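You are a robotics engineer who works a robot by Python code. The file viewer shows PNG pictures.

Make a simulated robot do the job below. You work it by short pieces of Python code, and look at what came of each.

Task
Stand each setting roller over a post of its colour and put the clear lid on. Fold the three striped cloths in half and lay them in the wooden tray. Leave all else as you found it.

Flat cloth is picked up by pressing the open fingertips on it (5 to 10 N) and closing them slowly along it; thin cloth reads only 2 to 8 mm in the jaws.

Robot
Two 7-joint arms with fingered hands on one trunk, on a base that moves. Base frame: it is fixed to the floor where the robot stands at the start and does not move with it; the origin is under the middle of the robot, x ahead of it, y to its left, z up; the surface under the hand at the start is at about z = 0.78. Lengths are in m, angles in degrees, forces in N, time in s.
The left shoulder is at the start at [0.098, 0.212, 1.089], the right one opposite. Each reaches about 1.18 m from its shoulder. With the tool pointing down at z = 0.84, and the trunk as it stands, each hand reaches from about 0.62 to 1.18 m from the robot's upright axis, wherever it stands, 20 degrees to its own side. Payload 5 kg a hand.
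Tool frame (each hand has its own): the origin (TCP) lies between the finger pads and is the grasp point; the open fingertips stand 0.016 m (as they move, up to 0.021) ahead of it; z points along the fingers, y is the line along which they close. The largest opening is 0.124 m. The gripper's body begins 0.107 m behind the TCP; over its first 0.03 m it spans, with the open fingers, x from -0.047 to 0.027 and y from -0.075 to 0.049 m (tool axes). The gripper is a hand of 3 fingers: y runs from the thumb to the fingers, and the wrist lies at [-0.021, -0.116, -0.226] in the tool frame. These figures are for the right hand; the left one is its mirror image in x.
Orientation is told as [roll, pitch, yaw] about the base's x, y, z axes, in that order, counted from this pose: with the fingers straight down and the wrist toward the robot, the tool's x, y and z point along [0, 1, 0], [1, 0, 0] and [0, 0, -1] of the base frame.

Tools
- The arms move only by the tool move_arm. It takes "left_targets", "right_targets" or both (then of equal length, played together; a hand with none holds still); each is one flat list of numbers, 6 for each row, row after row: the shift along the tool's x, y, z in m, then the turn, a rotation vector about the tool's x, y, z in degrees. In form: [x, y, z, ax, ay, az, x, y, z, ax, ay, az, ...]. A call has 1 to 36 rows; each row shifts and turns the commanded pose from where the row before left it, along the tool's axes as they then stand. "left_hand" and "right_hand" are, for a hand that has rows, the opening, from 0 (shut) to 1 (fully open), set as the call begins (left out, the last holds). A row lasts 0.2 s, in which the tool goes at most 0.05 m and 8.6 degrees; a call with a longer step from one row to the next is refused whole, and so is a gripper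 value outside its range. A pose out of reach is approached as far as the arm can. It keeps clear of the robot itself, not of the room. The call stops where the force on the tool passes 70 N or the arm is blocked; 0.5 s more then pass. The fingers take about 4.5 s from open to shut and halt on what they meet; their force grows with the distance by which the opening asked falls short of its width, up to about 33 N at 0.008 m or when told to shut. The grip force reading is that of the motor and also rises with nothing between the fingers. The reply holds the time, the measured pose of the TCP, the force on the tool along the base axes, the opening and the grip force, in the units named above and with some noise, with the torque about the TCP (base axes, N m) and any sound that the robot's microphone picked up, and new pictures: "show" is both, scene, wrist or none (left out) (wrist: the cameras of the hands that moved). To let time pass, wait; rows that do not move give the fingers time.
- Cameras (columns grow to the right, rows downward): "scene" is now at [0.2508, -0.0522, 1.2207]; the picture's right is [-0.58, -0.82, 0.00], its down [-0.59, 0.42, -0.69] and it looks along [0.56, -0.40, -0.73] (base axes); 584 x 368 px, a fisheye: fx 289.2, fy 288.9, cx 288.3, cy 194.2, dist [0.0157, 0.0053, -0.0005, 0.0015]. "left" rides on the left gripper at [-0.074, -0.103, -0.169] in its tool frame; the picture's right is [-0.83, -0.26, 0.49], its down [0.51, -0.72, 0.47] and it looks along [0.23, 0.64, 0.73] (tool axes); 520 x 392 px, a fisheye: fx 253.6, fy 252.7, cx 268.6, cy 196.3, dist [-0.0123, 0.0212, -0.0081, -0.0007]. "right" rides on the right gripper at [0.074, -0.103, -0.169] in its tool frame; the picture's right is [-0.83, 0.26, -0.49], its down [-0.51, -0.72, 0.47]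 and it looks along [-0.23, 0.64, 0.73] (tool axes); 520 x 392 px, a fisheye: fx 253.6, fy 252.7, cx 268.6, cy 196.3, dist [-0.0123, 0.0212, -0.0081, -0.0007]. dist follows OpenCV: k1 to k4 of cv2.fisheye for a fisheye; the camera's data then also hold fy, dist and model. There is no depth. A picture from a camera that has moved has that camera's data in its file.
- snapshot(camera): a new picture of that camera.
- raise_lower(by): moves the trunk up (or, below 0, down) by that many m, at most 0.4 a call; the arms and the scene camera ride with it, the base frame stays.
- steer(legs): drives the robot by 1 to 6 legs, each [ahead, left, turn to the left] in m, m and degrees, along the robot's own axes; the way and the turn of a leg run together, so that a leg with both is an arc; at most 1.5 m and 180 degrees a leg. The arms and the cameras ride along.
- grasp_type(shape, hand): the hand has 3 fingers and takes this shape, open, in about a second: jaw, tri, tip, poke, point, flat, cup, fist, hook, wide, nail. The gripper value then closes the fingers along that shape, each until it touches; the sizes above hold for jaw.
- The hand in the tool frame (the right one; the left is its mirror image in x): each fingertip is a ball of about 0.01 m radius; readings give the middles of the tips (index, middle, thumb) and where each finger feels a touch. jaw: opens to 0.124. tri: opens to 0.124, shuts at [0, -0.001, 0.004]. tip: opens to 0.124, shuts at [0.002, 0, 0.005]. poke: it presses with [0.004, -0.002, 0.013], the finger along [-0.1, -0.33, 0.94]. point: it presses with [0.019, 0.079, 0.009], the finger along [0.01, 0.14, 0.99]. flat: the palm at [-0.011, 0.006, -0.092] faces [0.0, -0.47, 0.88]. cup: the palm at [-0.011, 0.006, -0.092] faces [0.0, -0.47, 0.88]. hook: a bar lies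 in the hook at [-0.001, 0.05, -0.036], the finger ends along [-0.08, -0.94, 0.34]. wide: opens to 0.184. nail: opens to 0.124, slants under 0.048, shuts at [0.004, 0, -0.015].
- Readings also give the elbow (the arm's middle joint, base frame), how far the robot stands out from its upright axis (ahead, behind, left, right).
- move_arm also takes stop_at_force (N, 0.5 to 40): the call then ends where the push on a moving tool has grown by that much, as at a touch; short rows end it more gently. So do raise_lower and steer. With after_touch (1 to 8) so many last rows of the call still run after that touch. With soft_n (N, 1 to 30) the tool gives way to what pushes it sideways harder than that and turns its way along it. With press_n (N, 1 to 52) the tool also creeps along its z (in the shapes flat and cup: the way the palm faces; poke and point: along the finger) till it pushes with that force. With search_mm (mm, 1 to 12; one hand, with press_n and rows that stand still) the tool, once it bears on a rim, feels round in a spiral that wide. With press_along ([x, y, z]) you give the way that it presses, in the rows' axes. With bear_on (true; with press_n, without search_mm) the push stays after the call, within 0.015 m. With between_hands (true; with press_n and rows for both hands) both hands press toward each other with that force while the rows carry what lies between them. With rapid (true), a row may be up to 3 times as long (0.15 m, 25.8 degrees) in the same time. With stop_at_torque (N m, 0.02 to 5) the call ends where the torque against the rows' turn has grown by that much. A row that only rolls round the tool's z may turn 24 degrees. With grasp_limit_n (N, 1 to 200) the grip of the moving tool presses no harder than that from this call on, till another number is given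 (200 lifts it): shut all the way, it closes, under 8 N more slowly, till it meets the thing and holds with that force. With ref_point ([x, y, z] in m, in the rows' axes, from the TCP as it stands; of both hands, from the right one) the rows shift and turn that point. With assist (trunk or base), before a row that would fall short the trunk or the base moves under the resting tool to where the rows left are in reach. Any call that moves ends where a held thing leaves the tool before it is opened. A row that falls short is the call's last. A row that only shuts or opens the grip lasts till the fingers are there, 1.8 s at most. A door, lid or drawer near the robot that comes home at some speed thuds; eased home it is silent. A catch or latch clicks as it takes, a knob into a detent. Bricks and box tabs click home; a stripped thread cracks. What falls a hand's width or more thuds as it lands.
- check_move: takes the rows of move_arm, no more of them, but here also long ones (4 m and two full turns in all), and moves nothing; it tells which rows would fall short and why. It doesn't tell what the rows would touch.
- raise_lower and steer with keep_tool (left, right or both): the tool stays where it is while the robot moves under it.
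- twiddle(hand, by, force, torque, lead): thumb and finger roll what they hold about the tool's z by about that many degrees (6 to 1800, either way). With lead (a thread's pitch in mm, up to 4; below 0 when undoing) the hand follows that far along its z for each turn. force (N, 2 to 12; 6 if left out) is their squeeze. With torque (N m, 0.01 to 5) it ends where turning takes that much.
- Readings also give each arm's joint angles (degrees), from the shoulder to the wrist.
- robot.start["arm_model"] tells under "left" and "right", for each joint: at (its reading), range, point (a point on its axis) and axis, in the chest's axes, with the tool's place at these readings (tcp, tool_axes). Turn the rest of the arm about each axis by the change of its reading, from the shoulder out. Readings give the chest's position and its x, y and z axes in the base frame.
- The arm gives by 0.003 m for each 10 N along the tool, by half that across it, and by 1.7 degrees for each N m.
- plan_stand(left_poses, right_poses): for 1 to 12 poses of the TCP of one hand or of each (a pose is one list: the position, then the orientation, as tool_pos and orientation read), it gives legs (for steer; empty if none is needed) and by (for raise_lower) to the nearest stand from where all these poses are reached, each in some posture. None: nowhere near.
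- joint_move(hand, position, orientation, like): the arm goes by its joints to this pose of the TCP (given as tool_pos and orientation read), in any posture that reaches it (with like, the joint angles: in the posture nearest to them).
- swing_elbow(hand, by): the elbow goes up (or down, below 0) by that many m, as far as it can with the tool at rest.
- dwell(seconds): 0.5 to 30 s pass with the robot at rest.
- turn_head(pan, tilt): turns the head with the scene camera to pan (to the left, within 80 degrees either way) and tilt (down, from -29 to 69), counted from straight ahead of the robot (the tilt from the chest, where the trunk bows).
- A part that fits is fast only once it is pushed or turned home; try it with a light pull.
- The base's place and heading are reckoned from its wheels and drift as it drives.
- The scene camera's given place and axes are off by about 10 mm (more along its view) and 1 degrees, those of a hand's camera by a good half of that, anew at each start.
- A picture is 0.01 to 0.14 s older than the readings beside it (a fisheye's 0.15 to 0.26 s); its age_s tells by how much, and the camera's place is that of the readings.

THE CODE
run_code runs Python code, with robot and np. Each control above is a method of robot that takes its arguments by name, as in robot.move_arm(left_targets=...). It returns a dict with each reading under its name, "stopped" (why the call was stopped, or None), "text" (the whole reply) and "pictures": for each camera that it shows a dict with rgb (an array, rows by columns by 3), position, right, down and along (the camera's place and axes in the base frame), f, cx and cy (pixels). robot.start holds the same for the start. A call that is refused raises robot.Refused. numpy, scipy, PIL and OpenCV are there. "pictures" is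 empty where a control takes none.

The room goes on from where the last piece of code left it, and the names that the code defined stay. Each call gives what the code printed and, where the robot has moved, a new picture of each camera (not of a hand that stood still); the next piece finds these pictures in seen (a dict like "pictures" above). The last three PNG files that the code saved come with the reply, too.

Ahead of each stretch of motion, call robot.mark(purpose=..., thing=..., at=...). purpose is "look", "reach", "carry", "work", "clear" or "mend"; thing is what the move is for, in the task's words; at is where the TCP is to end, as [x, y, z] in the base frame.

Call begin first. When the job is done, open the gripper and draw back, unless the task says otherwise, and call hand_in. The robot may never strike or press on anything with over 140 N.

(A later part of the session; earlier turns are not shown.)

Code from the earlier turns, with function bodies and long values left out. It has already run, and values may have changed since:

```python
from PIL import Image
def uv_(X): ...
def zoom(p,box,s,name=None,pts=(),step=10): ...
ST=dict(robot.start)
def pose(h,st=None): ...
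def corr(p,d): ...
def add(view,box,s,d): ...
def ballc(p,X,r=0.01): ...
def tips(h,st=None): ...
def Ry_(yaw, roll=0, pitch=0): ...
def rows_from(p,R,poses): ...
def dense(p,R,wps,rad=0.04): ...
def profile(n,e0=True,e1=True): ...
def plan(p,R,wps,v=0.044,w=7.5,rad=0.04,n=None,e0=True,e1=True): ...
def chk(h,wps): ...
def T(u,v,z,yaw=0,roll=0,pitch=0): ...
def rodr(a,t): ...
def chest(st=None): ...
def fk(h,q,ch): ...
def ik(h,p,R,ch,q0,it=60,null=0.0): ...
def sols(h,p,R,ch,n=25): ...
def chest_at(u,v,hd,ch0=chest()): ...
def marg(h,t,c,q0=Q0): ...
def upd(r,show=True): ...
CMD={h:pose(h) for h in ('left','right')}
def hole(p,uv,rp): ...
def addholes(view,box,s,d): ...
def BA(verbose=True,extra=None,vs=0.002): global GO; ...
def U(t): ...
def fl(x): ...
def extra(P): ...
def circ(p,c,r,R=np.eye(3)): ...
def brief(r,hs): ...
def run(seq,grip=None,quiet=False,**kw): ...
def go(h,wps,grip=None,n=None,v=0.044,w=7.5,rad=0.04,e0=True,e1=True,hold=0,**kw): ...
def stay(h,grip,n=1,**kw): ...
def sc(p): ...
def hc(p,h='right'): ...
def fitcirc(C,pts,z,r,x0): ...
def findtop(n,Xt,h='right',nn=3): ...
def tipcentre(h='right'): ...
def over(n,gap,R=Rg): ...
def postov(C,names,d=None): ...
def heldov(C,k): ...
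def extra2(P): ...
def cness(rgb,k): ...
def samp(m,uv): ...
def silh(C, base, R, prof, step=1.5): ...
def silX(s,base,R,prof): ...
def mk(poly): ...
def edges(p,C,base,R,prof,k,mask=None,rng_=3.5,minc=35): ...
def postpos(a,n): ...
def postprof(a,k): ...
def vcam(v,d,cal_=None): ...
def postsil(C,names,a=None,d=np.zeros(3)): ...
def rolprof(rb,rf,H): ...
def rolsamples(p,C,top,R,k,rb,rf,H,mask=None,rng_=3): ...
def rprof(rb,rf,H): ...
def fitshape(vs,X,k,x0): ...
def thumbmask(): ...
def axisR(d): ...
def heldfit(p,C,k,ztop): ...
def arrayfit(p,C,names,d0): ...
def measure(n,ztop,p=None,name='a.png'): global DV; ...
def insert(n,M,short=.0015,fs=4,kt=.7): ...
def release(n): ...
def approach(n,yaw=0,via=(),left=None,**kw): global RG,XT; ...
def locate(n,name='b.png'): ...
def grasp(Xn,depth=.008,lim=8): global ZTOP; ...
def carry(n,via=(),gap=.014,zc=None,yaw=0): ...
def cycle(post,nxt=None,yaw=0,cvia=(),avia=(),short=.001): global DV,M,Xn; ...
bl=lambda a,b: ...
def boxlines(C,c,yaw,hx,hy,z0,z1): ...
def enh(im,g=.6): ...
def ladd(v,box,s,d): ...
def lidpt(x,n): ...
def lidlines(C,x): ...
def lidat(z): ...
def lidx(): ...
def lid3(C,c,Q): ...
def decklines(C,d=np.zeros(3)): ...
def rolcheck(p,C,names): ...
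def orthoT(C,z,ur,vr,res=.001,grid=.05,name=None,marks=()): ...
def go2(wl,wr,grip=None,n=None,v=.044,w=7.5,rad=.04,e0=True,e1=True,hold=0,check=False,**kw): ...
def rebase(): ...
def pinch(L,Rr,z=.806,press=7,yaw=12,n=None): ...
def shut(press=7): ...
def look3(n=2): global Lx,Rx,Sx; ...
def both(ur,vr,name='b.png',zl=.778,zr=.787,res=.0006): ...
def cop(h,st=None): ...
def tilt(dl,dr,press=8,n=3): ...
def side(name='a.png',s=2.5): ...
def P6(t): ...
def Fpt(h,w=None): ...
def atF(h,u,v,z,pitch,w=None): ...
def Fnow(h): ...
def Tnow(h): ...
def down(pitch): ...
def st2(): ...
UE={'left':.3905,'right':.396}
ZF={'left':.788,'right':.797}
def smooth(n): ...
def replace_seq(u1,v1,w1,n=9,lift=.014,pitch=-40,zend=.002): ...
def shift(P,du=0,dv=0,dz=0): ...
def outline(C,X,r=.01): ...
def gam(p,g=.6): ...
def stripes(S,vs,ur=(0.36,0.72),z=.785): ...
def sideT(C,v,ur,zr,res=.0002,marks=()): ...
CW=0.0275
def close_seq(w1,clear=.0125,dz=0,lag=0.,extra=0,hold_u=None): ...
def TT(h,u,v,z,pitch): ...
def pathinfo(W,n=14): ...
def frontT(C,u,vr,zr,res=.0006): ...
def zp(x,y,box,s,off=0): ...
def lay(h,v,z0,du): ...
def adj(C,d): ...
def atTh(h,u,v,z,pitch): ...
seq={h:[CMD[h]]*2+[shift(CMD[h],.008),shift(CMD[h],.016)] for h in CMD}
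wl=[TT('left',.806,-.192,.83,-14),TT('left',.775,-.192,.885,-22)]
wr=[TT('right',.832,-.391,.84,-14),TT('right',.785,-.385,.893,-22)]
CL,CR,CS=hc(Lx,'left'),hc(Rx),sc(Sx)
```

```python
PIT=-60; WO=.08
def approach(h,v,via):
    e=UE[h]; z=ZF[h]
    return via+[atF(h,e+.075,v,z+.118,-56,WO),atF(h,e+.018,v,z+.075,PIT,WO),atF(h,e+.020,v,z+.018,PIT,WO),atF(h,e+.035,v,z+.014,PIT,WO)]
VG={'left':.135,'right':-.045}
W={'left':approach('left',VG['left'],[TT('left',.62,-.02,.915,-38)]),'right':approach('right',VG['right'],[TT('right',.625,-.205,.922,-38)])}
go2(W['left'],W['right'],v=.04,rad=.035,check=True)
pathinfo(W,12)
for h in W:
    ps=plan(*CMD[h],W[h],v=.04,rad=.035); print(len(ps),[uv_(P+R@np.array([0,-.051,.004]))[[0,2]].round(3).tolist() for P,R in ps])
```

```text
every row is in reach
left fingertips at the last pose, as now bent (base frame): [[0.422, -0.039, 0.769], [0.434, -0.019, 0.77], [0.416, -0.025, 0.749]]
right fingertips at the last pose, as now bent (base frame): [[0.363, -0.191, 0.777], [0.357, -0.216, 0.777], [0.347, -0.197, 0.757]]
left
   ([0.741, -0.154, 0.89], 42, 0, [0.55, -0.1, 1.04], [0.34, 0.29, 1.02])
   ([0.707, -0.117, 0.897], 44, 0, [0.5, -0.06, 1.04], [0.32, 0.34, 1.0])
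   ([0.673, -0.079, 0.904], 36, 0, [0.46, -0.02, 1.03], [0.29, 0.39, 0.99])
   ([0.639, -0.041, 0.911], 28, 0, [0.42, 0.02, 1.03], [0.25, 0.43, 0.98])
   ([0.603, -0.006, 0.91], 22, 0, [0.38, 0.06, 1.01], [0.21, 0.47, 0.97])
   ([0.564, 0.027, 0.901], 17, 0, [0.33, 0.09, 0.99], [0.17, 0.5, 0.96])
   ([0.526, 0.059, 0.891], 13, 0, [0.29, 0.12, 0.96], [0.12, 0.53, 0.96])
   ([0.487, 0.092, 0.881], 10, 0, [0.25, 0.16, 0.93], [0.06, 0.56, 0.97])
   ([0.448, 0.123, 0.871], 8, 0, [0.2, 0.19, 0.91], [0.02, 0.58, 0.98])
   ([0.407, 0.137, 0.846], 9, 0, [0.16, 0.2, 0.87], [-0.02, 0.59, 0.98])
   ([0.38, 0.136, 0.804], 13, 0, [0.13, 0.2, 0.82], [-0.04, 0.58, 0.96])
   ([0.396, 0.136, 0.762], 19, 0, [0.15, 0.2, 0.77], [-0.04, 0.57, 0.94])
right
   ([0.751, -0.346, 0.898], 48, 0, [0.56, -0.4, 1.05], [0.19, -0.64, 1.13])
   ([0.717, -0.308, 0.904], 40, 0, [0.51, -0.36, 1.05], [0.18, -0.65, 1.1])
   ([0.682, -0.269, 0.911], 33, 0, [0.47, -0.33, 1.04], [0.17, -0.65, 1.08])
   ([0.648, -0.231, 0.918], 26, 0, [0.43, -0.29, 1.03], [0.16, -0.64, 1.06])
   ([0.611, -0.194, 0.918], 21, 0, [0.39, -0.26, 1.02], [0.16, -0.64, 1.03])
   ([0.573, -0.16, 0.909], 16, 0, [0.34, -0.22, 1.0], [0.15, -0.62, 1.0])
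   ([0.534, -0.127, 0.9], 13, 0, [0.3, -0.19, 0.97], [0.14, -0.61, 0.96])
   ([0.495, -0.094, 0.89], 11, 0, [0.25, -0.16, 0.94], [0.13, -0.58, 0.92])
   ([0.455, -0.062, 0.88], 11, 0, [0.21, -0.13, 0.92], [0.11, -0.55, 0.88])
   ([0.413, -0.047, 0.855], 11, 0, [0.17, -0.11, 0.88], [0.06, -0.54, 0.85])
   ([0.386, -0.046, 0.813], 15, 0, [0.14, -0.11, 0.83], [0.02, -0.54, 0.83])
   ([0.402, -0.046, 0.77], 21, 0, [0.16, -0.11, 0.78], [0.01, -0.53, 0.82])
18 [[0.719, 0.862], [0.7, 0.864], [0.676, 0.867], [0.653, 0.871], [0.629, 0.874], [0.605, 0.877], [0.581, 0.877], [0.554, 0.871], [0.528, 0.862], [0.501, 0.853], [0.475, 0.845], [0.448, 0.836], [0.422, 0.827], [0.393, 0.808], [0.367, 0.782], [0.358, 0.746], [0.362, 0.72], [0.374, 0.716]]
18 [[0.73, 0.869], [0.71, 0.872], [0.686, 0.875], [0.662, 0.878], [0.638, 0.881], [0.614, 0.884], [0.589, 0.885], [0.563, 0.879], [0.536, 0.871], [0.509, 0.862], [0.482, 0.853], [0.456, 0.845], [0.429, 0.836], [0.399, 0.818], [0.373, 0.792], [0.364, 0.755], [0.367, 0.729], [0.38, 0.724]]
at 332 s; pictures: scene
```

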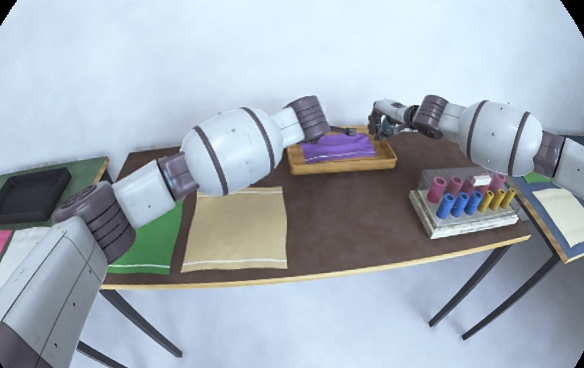

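```python
def approach(h,v,via):
    e=UE[h]; z=ZF[h]
    return via+[atF(h,e+.068,v,z+.122,-56,WO),atF(h,e+.012,v,z+.080,PIT,WO),atF(h,e+.016,v,z+.020,PIT,WO),atF(h,e+.034,v,z+.014,PIT,WO)]
W={'left':approach('left',VG['left'],[TT('left',.62,-.02,.915,-38)]),'right':approach('right',VG['right'],[TT('right',.625,-.205,.922,-38)])}
robot.mark(purpose='reach',thing='beige striped cloth',at=list(map(float,W['right'][-1][0])))
r=go2(W['left'],W['right'],grip=WO/.124,v=.04,rad=.035,grasp_limit_n=200); st2()
look3(4); CL,CR,CS=hc(Lx,'left'),hc(Rx),sc(Sx)
side('a.png',2); orthoT(CS,.785,(0.34,0.72),(-0.14,0.24),res=.0005,name='o.png',marks=[uv_(t) for h in CMD for t in tips(h)[:2]])
```

```text
t=336.6 stopped=None
 left uvz=[0.3958 0.1369 0.7621] ori=[ -0.1 -60.   -9.9] F=[0.7, 0.8, 1.1] w=0.0788 gf=0.1 q=[ 54  63 -85 125 -76 -69 118] cmd-meas=[-0.9 -0.3 -0.3]
 right uvz=[ 0.3997 -0.0474  0.7696] ori=[ -0.2 -59.9  10.2] F=[0.7, 2.3, -1.2] w=0.0788 gf=0.2 q=[ 64  41 -96 123 -68 -81 100] cmd-meas=[1.2 0.7 0.9]
  | left joints allow a turn about the tool's z of: [80.0, -210.0]
  | right joints allow a turn about the tool's z of: [180.0, -280.0]
left F [0.4249 0.1348 0.8019] thumb [0.3742 0.1405 0.7157] force uvz [0.3 1.  1.1] [[-0.01, 0.0485, 0.0049], [0.0159, 0.0495, 0.0057], [-0.0002, -0.0511, 0.0043]]
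right F [ 0.4292 -0.0453  0.8098] thumb [ 0.3774 -0.0517  0.7237] force uvz [-0.2  2.4 -1.2] [[0.0092, 0.0498, 0.0055], [-0.0154, 0.0493, 0.005], [-0.0002, -0.0511, 0.0034]]
at 337 s; pictures: scene, right, left, a.png, o.png
```

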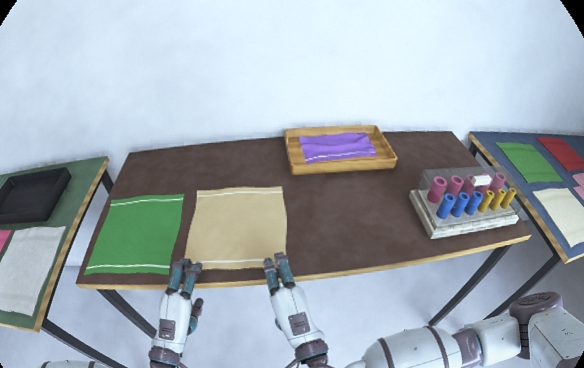

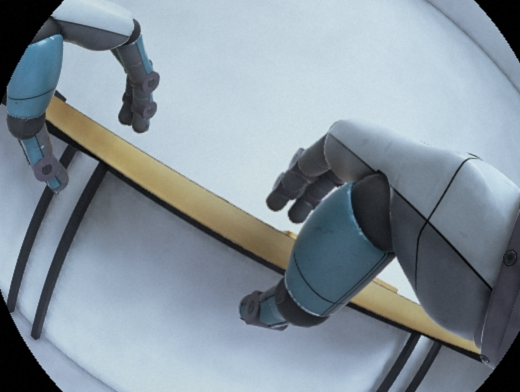

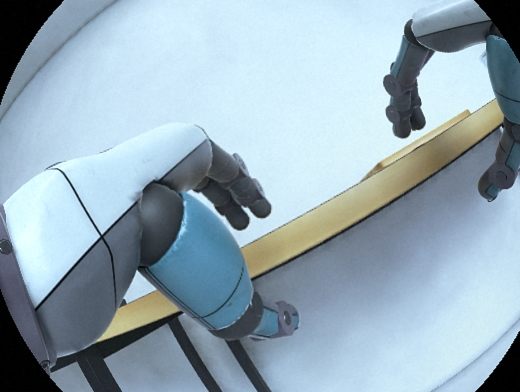

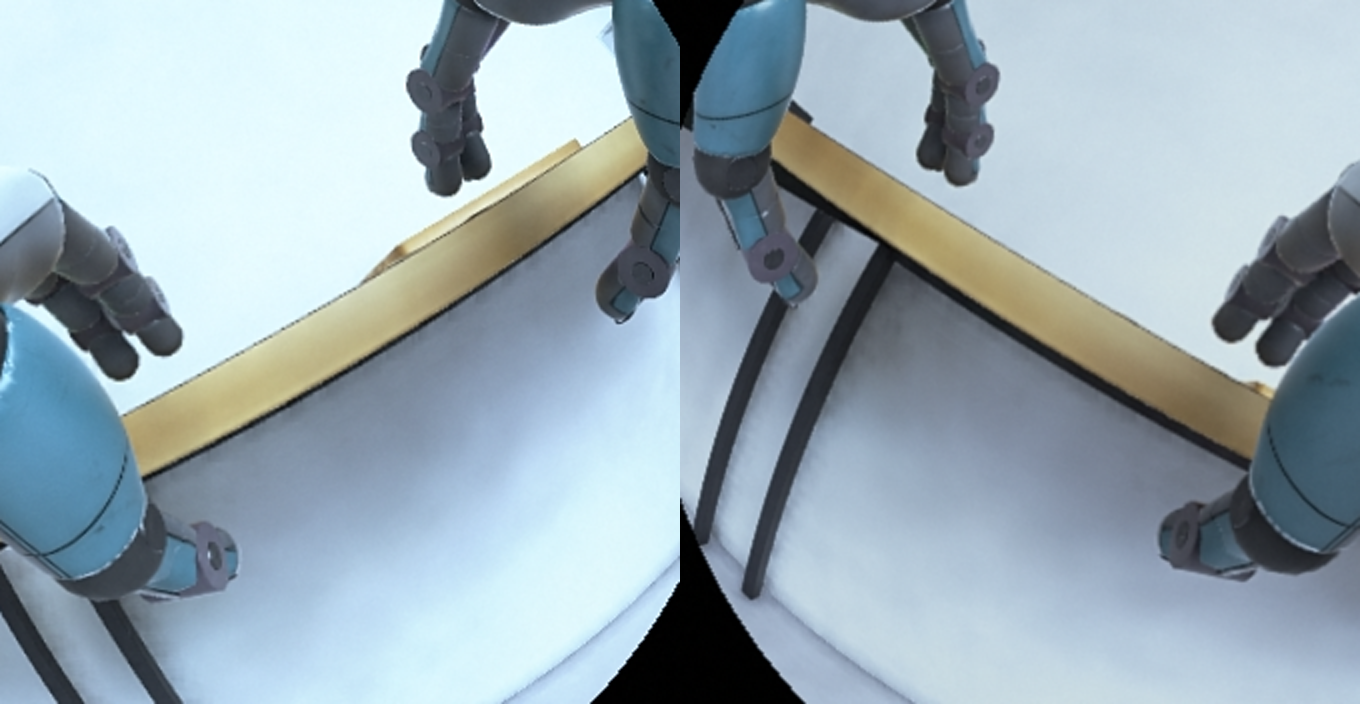

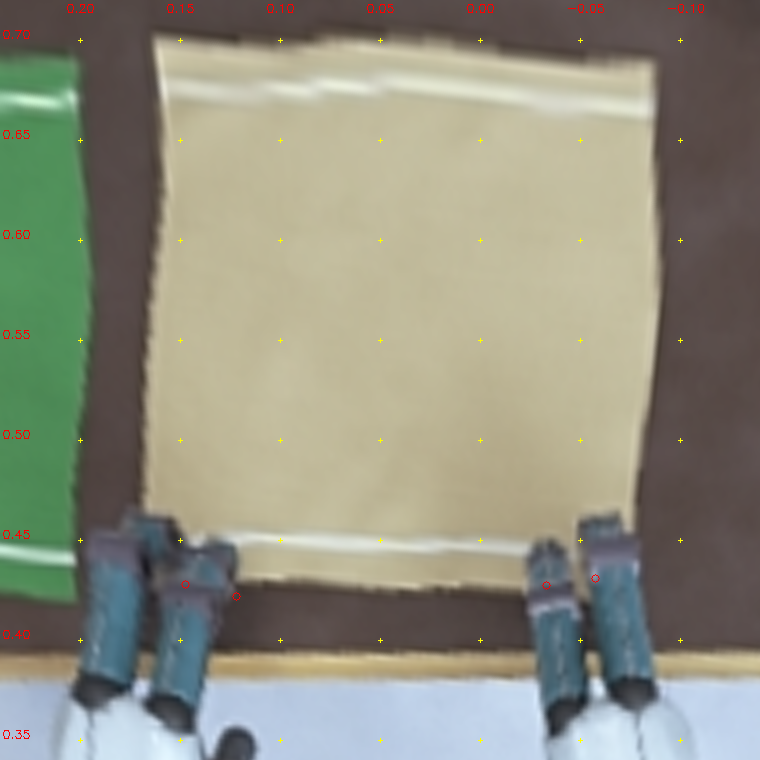

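```python
rebase()
D0={'left':.088,'right':.084}
W={h:[atF(h,UE[h]+D0[h]-.004,VG[h],ZF[h]+.012,PIT,WO),atF(h,UE[h]+D0[h],VG[h],ZF[h]-.0005,PIT,WO)] for h in CMD}
r=go2(W['left'],W['right'],v=.022,rad=.012); st2()
rebase()
S={'left':.063,'right':.058}
seq={h:[CMD[h]]*3+[shift(CMD[h],-S[h]*s) for s in (.22,.5,.78,1)] for h in CMD}
robot.mark(purpose='work',thing='beige striped cloth',at=list(map(float,seq['right'][-1][0])))
r=run(seq,press_n=5,press_along=down(PIT)); st2()
look3(4); CL,CR,CS=hc(Lx,'left'),hc(Rx),sc(Sx)
side('a.png',2); orthoT(CS,.785,(0.34,0.72),(-0.14,0.24),res=.0005,name='o.png',marks=[uv_(t) for h in CMD for t in tips(h)[:2]])
```

```text
t=338.0 stopped=None
 left uvz=[0.4493 0.1359 0.7475] ori=[  0.1 -60.  -10. ] F=[1.0, 1.1, 1.1] w=0.0788 gf=0.1 q=[ 57  60 -84 119 -74 -66 120] cmd-meas=[-0.   0.5 -0.2]
 right uvz=[ 0.4505 -0.0469  0.7557] ori=[ -0.2 -59.9  10.2] F=[0.6, 1.8, -1.1] w=0.0788 gf=0.1 q=[ 66  40 -94 118 -65 -77 104] cmd-meas=[0.3 0.5 0.3]
  | left joints allow a turn about the tool's z of: [120.0, -210.0]
  | right joints allow a turn about the tool's z of: [180.0, -280.0]
left F [0.4784 0.1338 0.7873] thumb [0.4278 0.1395 0.7011] force uvz [0.5 1.4 1.1] [[-0.01, 0.0485, 0.0049], [0.0159, 0.0495, 0.0057], [-0.0002, -0.0511, 0.0043]]
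right F [ 0.48   -0.0447  0.7959] thumb [ 0.4282 -0.0511  0.7098] force uvz [-0.1  1.9 -1.1] [[0.0092, 0.0498, 0.0055], [-0.0154, 0.0493, 0.005], [-0.0002, -0.0511, 0.0034]]
t=339.9 stopped=None
 left uvz=[0.3862 0.1361 0.7459] ori=[ -0.2 -60.1  -9.8] F=[2.4, 0.2, 5.8] w=0.0813 gf=0.0 q=[ 52  62 -85 124 -78 -70 119] cmd-meas=[0. 0. 0.]
 right uvz=[ 0.3935 -0.0468  0.7525] ori=[  0.  -60.2  10. ] F=[3.7, 0.9, 7.2] w=0.0818 gf=0.0 q=[ 61  41 -95 121 -70 -80 102] cmd-meas=[0. 0. 0.]
  | left joints allow a turn about the tool's z of: [80.0, -210.0]
  | right joints allow a turn about the tool's z of: [150.0, -270.0]
left F [0.4163 0.1352 0.7871] thumb [0.3647 0.1395 0.6995] force uvz [2.1 1.1 5.8] [[-0.0074, 0.0501, 0.0051], [0.016, 0.0511, 0.0055], [-0.0002, -0.0511, 0.0043]]
right F [ 0.423  -0.0452  0.7939] thumb [ 0.3711 -0.0516  0.7065] force uvz [3.1 2.3 7.2] [[0.0079, 0.0506, 0.0046], [-0.0151, 0.0504, 0.0051], [-0.0009, -0.0513, 0.003]]
at 340 s; pictures: scene, right, left, a.png, o.png
```

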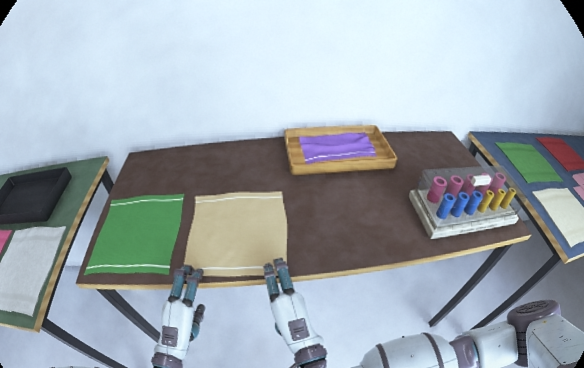

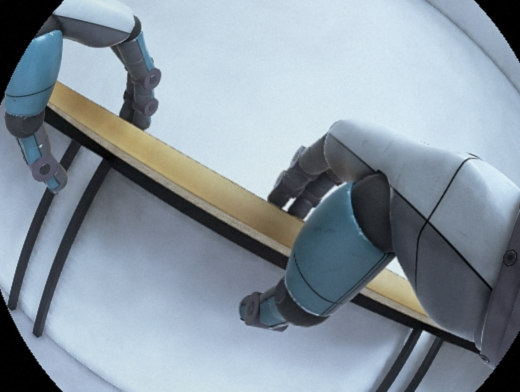

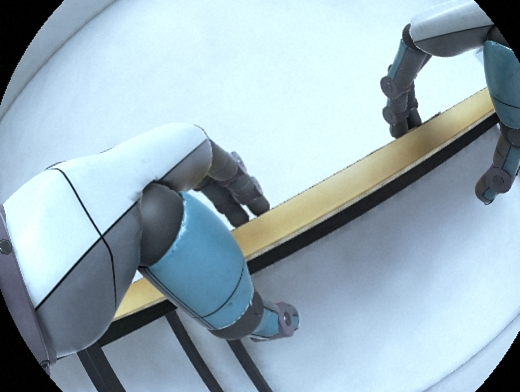

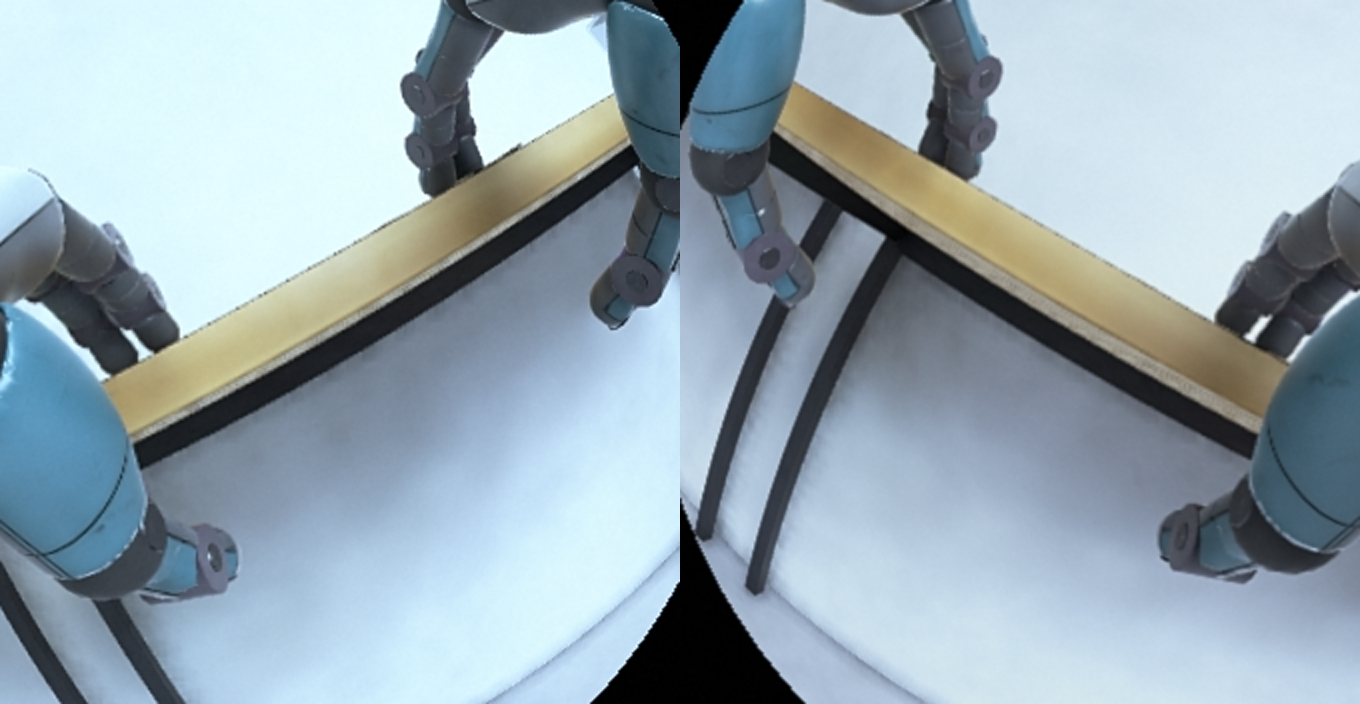

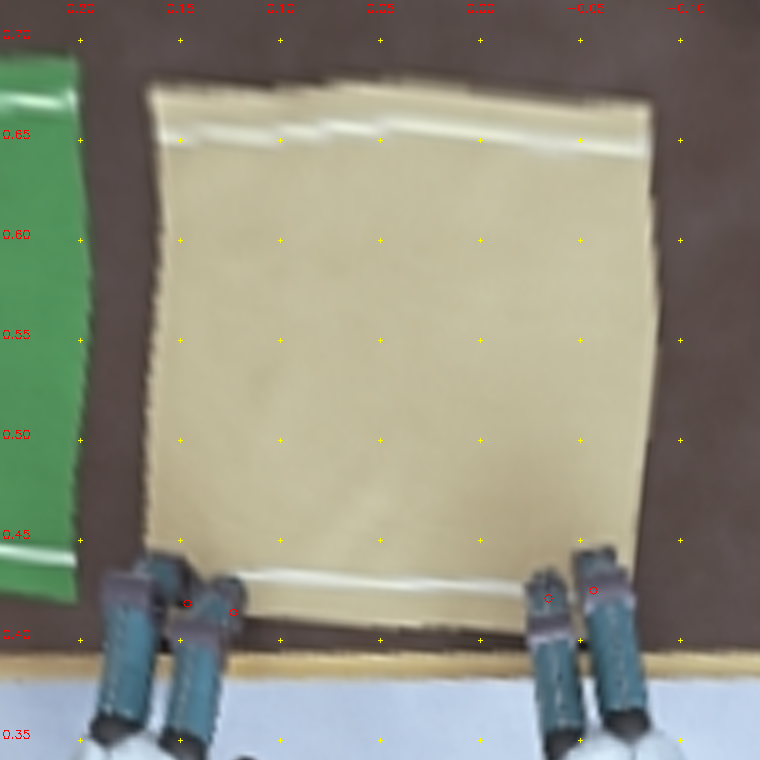

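```python
rebase()
def replace2(d1,w1,p0,p1,n,lift=.012,zend=-.001):
    seq={}
    for h in d1:
        F0=Fnow(h); w0=ST[h+'_grip_width']; s=smooth(n); ps=[]
        for i in range(n):
            w=min(w1,w0+CW*.2*(i+1)); t=(i+1)/n
            z=F0[2]+(ZF[h]+zend-F0[2])*t+lift*np.sin(np.pi*t)**.7
            ps.append(atF(h,F0[0]+(UE[h]+d1[h]-F0[0])*s[i],F0[1]+(VG[h]-F0[1])*s[i],z,p0+(p1-p0)*s[i],w))
        seq[h]=ps
    return seq
VG={'left':.133,'right':-.047}
seq=replace2({'left':.108,'right':.108},.11,-60,-50,8)
robot.mark(purpose='mend',thing='beige striped cloth',at=list(map(float,seq['right'][-1][0])))
r=run(seq,{h:.11/.124 for h in CMD}); st2()
look3(3); s0=stripes(Sx,[.15,.1,0,-.06],ur=(.55,.72)); print(s0)
rebase()
seq={h:[CMD[h]]*3+[shift(CMD[h],-.03*s) for s in np.linspace(0,1,8)[1:]] for h in CMD}
robot.mark(purpose='work',thing='beige striped cloth',at=list(map(float,seq['right'][-1][0])))
r=run(seq,press_n=8,press_along=down(-50)); st2()
look3(3); CL,CR,CS=hc(Lx,'left'),hc(Rx),sc(Sx); print(stripes(Sx,[.15,.1,0,-.06],ur=(.55,.72)))
side('a.png',2); orthoT(CS,.785,(0.34,0.72),(-0.14,0.24),res=.0005,name='o.png',marks=[uv_(t) for h in CMD for t in tips(h)[:2]])
```

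```text
t=342.1 stopped=None
 left uvz=[0.4528 0.1371 0.7398] ori=[  0.2 -50.  -10.3] F=[-0.2, 0.7, 2.9] w=0.1110 gf=0.0 q=[ 59  61 -82 123 -60 -60 112] cmd-meas=[ 0.3 -0.1  1.2]
 right uvz=[ 0.4566 -0.0512  0.7478] ori=[ -0.1 -50.   10.1] F=[-0.1, 1.9, 2.1] w=0.1100 gf=0.0 q=[ 67  41 -90 121 -52 -74  98] cmd-meas=[ 1.8 -0.7  1.9]
  | left joints allow a turn about the tool's z of: [110.0, -190.0]
  | right joints allow a turn about the tool's z of: [180.0, -310.0]
left F [0.4989 0.1329 0.7866] thumb [0.4141 0.1437 0.6864] force uvz [-0.5  0.6  2.9] [[-0.0078, 0.0652, 0.0051], [0.016, 0.0659, 0.0055], [-0.0005, -0.0661, 0.0043]]
right F [ 0.5029 -0.0472  0.7954] thumb [ 0.4171 -0.059   0.6948] force uvz [-0.8  1.7  2.1] [[0.0076, 0.0667, 0.0048], [-0.0161, 0.0658, 0.0049], [-0.0008, -0.0665, 0.0032]]
[(0.15, [np.float64(0.651), np.float64(0.67)]), (0.1, [np.float64(0.655), np.float64(0.6695)]), (0, [np.float64(0.6535), np.float64(0.6685)]), (-0.06, [np.float64(0.647), np.float64(0.663)])]
t=344.6 stopped=None
 left uvz=[0.4259 0.1363 0.7392] ori=[  0.1 -50.4 -10. ] F=[6.0, -1.1, 10.1] w=0.1095 gf=0.0 q=[ 56  62 -82 125 -62 -62 112] cmd-meas=[0. 0. 0.]
 right uvz=[ 0.4296 -0.0518  0.7472] ori=[ -0.1 -50.5  10. ] F=[6.2, -0.3, 11.2] w=0.1095 gf=0.1 q=[ 64  42 -90 123 -55 -75  97] cmd-meas=[0. 0. 0.]
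  | right_touch: [[0.0086, 0.0579, 0.0111], -, -]
  | left joints allow a turn about the tool's z of: [110.0, -190.0]
  | right joints allow a turn about the tool's z of: [180.0, -300.0]
left F [0.4708 0.1316 0.786 ] thumb [0.3881 0.1429 0.6871] force uvz [ 6.   1.3 10.1] [[-0.0096, 0.0649, 0.0049], [0.0158, 0.0647, 0.0049], [-0.0001, -0.0646, 0.0036]]
right F [ 0.4753 -0.0477  0.7945] thumb [ 0.3913 -0.0582  0.6934] force uvz [ 5.8  2.1 11.2] [[0.0083, 0.0656, 0.0048], [-0.0161, 0.0655, 0.0056], [0.0003, -0.0662, 0.0042]]
[(0.15, [np.float64(0.632), np.float64(0.6505)]), (0.1, [np.float64(0.631), np.float64(0.649)]), (0, [np.float64(0.633), np.float64(0.6485)]), (-0.06, [np.float64(0.6225), np.float64(0.641)])]
at 345 s; pictures: scene, right, left, a.png, o.png
```

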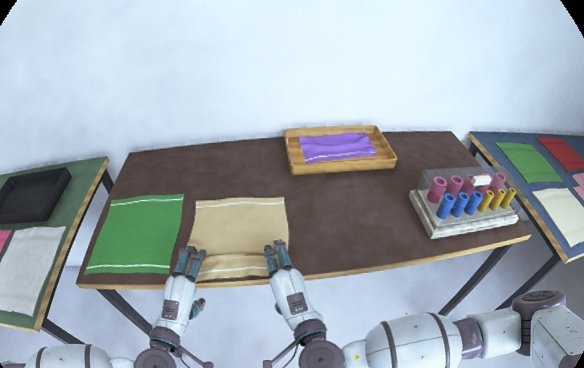

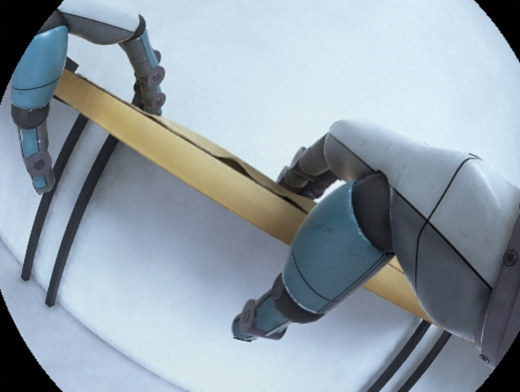

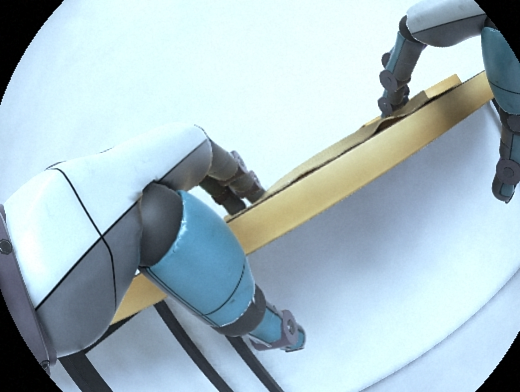

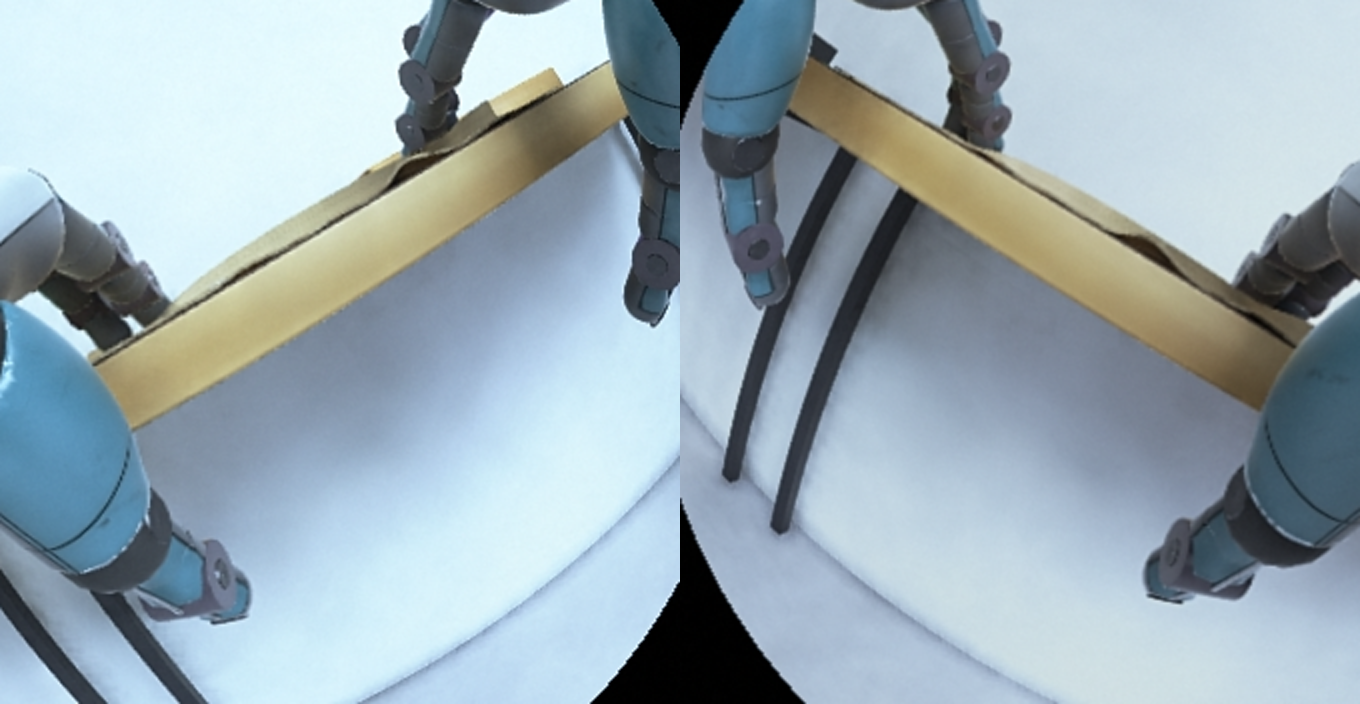

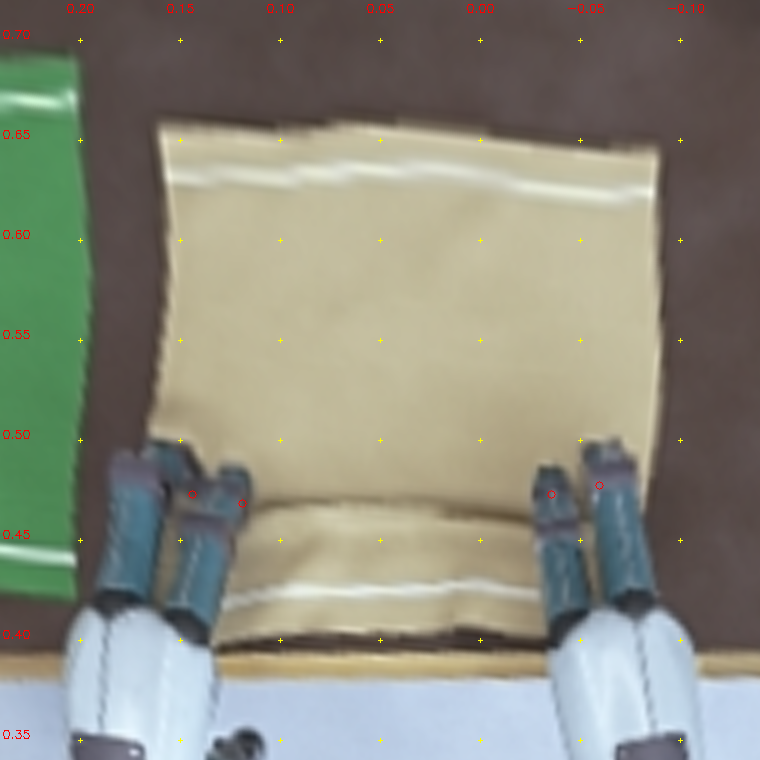

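```python
rebase()
seq={}
n=8; s=smooth(n)
for h in CMD:
    F0=Fnow(h); w0=ST[h+'_grip_width']; ps=[]
    zs=[.009,.018,.022,.023,.021,.014,.005,-.001]; us=[.003,.002,-.003,-.012,-.021,-.027,-.029,-.029]
    for i in range(n):
        w=max(.07,w0-CW*.2*(i+1))
        ps.append(atF(h,F0[0]+us[i]/-.029*(UE[h]+.051-F0[0]),VG[h],ZF[h]+zs[i],-50,w))
    seq[h]=ps
r=run(seq,{h:.07/.124 for h in CMD}); st2()
rebase()
seq={h:[CMD[h]]*3+[shift(CMD[h],-.030*s) for s in np.linspace(0,1,8)[1:]] for h in CMD}
r=run(seq,press_n=8,press_along=down(-50)); st2()
look3(3); CL,CR,CS=hc(Lx,'left'),hc(Rx),sc(Sx); print(stripes(Sx,[.1,.05,0],ur=(.36,.72)))
side('a.png',2); orthoT(CS,.785,(0.34,0.72),(-0.14,0.24),res=.0005,name='o.png',marks=[uv_(t) for h in CMD for t in tips(h)[:2]])
```

```text
t=346.9 stopped=None
 left uvz=[0.4054 0.1345 0.7543] ori=[  0.  -49.9 -10. ] F=[0.4, 1.4, 5.6] w=0.0715 gf=0.1 q=[ 55  64 -82 128 -62 -64 110] cmd-meas=[ 3.2 -0.9  2.1]
 right uvz=[ 0.4118 -0.0485  0.7634] ori=[  0.3 -50.    9.7] F=[0.6, 2.1, 6.1] w=0.0727 gf=0.1 q=[ 63  42 -90 126 -54 -77  94] cmd-meas=[ 2.  -1.3  1.6]
  | left joints allow a turn about the tool's z of: [110.0, -180.0]
  | right joints allow a turn about the tool's z of: [180.0, -300.0]
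left F [0.4393 0.1325 0.7866] thumb [0.3797 0.1394 0.7176] force uvz [-0.2  1.4  5.6] [[-0.0085, 0.046, 0.0048], [0.0162, 0.0468, 0.0052], [0.0003, -0.0449, 0.0036]]
right F [ 0.4468 -0.0458  0.7967] thumb [ 0.3863 -0.0524  0.7266] force uvz [-0.3  2.2  6.1] [[0.0091, 0.0491, 0.0054], [-0.0158, 0.0468, 0.0053], [0.0004, -0.0448, 0.0039]]
t=349.5 stopped=None
 left uvz=[0.3785 0.1351 0.755 ] ori=[  0.1 -50.1 -10. ] F=[5.3, -2.5, 8.9] w=0.0705 gf=0.1 q=[ 53  65 -83 131 -64 -65 110] cmd-meas=[0. 0. 0.]
 right uvz=[ 0.3848 -0.0494  0.7629] ori=[  0.2 -50.1   9.8] F=[6.6, 1.0, 9.3] w=0.0700 gf=0.1 q=[ 61  42 -90 128 -57 -78  93] cmd-meas=[0. 0. 0.]
  | left joints allow a turn about the tool's z of: [110.0, -180.0]
  | right joints allow a turn about the tool's z of: [180.0, -290.0]
left F [0.4113 0.1327 0.7862] thumb [0.3529 0.14   0.7182] force uvz [ 5.9 -0.3  8.9] [[-0.0081, 0.0445, 0.0051], [0.0146, 0.0454, 0.005], [0.0003, -0.0449, 0.0036]]
right F [ 0.4178 -0.0477  0.7947] thumb [ 0.3587 -0.0533  0.7255] force uvz [5.7 3.5 9.3] [[0.0077, 0.0448, 0.0049], [-0.0155, 0.046, 0.0045], [0.0006, -0.0456, 0.0037]]
[(0.1, [np.float64(0.4035), np.float64(0.443), np.float64(0.617), np.float64(0.6345)]), (0.05, [np.float64(0.404), np.float64(0.4435), np.float64(0.6205), np.float64(0.6375)]), (0, [np.float64(0.3775), np.float64(0.407), np.float64(0.615), np.float64(0.6325)])]
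at 349 s; pictures: scene, right, left, a.png, o.png
```

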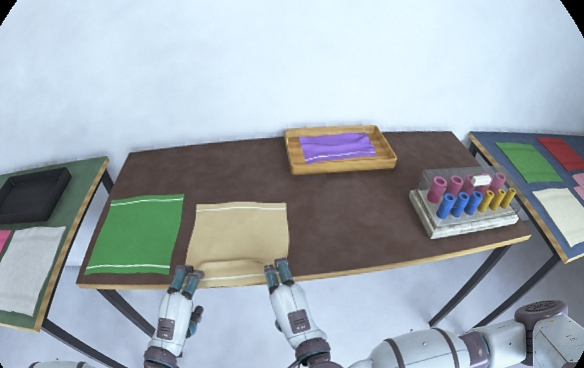

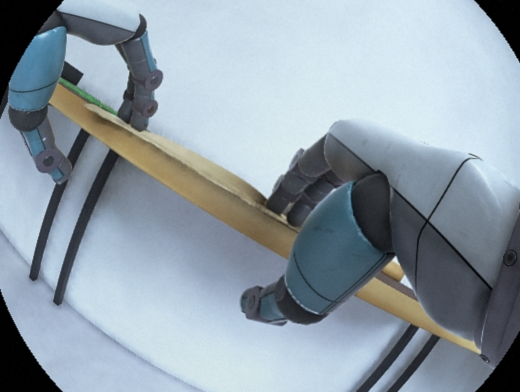

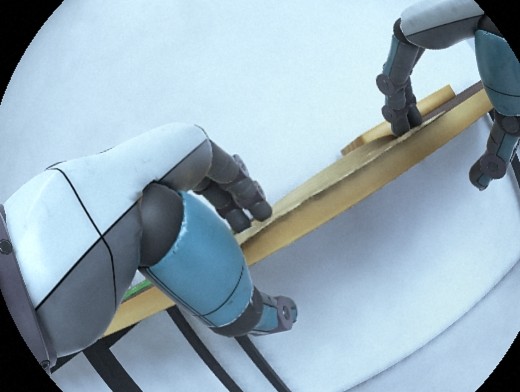

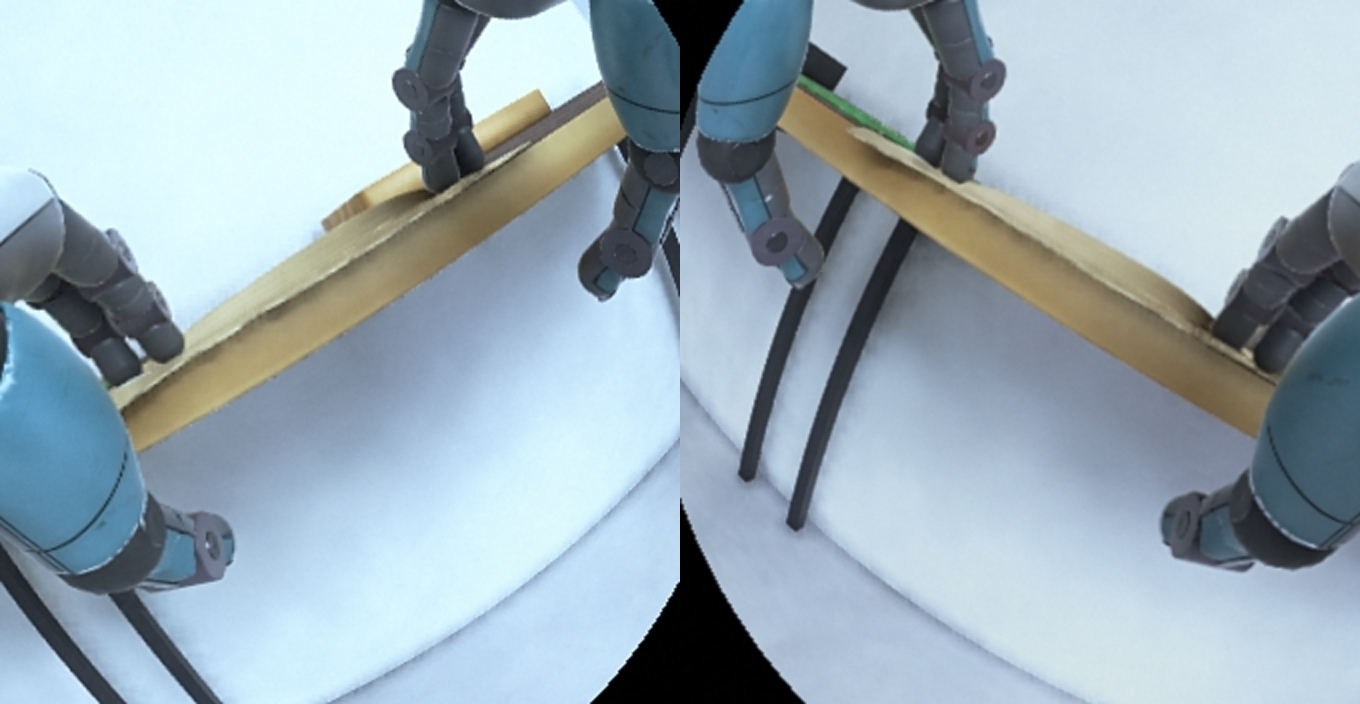

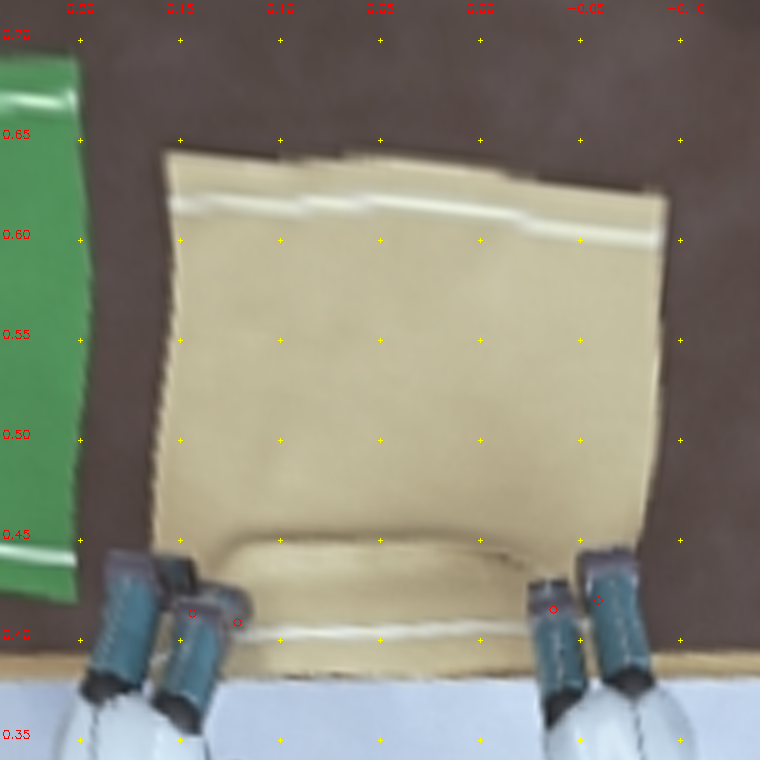

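```python
rebase()
seq=replace2({'left':.044,'right':.047},.07,-50,-50,4,lift=.008,zend=-.0005)
r=run(seq); rebase()
S={'left':.031,'right':.034}
seq={h:[CMD[h]]*2+[shift(CMD[h],-S[h]*s) for s in np.linspace(0,1,8)[1:]] for h in CMD}
r=run(seq,press_n=8,press_along=down(-50)); st2()
look3(3); CL,CR,CS=hc(Lx,'left'),hc(Rx),sc(Sx); print(stripes(Sx,[.1,.05,0],ur=(.35,.72)))
side('a.png',2); orthoT(CS,.785,(0.34,0.72),(-0.14,0.24),res=.0005,name='o.png',marks=[uv_(t) for h in CMD for t in tips(h)[:2]])
```

```text
t=350.8 stopped=None
 left uvz=[0.3987 0.1349 0.7561] ori=[  0.1 -49.9 -10. ] F=[-1.3, 1.8, 4.0] w=0.0693 gf=0.0 q=[ 54  64 -81 129 -62 -64 110] cmd-meas=[ 2.8 -1.1  0.8]
 right uvz=[ 0.4056 -0.0488  0.7645] ori=[ -0.6 -49.8  10.4] F=[-3.6, 2.9, 4.9] w=0.0683 gf=0.1 q=[ 62  42 -90 127 -55 -77  93] cmd-meas=[ 4.2 -1.9  1. ]
  | left joints allow a turn about the tool's z of: [110.0, -180.0]
  | right joints allow a turn about the tool's z of: [180.0, -290.0]
t=353.3 stopped=None
 left uvz=[0.3713 0.1352 0.7546] ori=[ -0.1 -50.  -10.3] F=[6.2, -1.1, 10.6] w=0.0717 gf=0.1 q=[ 51  65 -82 131 -65 -65 110] cmd-meas=[0. 0. 0.]
 right uvz=[ 0.3756 -0.049   0.7618] ori=[ -0.3 -49.9  10.2] F=[6.8, 0.3, 10.1] w=0.0717 gf=0.0 q=[ 59  42 -90 129 -58 -78  92] cmd-meas=[0. 0. 0.]
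  | left_touch: [[-0.0095, 0.0379, 0.0115], -, -]
  | right_touch: [[0.0078, 0.0384, 0.011], -, -]
  | left joints allow a turn about the tool's z of: [110.0, -180.0]
  | right joints allow a turn about the tool's z of: [180.0, -290.0]
left F [0.4044 0.1322 0.7864] thumb [0.3449 0.1397 0.7169] force uvz [ 6.1  1.4 10.6] [[-0.0094, 0.0449, 0.0052], [0.0154, 0.0464, 0.0048], [-0.0002, -0.0461, 0.0037]]
right F [ 0.4087 -0.0475  0.7942] thumb [ 0.3494 -0.0532  0.7245] force uvz [ 6.2  2.9 10.1] [[0.0077, 0.0459, 0.0046], [-0.0163, 0.046, 0.004], [0.0006, -0.0456, 0.0037]]
[(0.1, [np.float64(0.3865), np.float64(0.4255), np.float64(0.601), np.float64(0.619)]), (0.05, [np.float64(0.392), np.float64(0.4325), np.float64(0.606), np.float64(0.6235)]), (0, [np.float64(0.3745), np.float64(0.4005), np.float64(0.605), np.float64(0.6185)])]
at 354 s; pictures: scene, right, left, a.png, o.png
```

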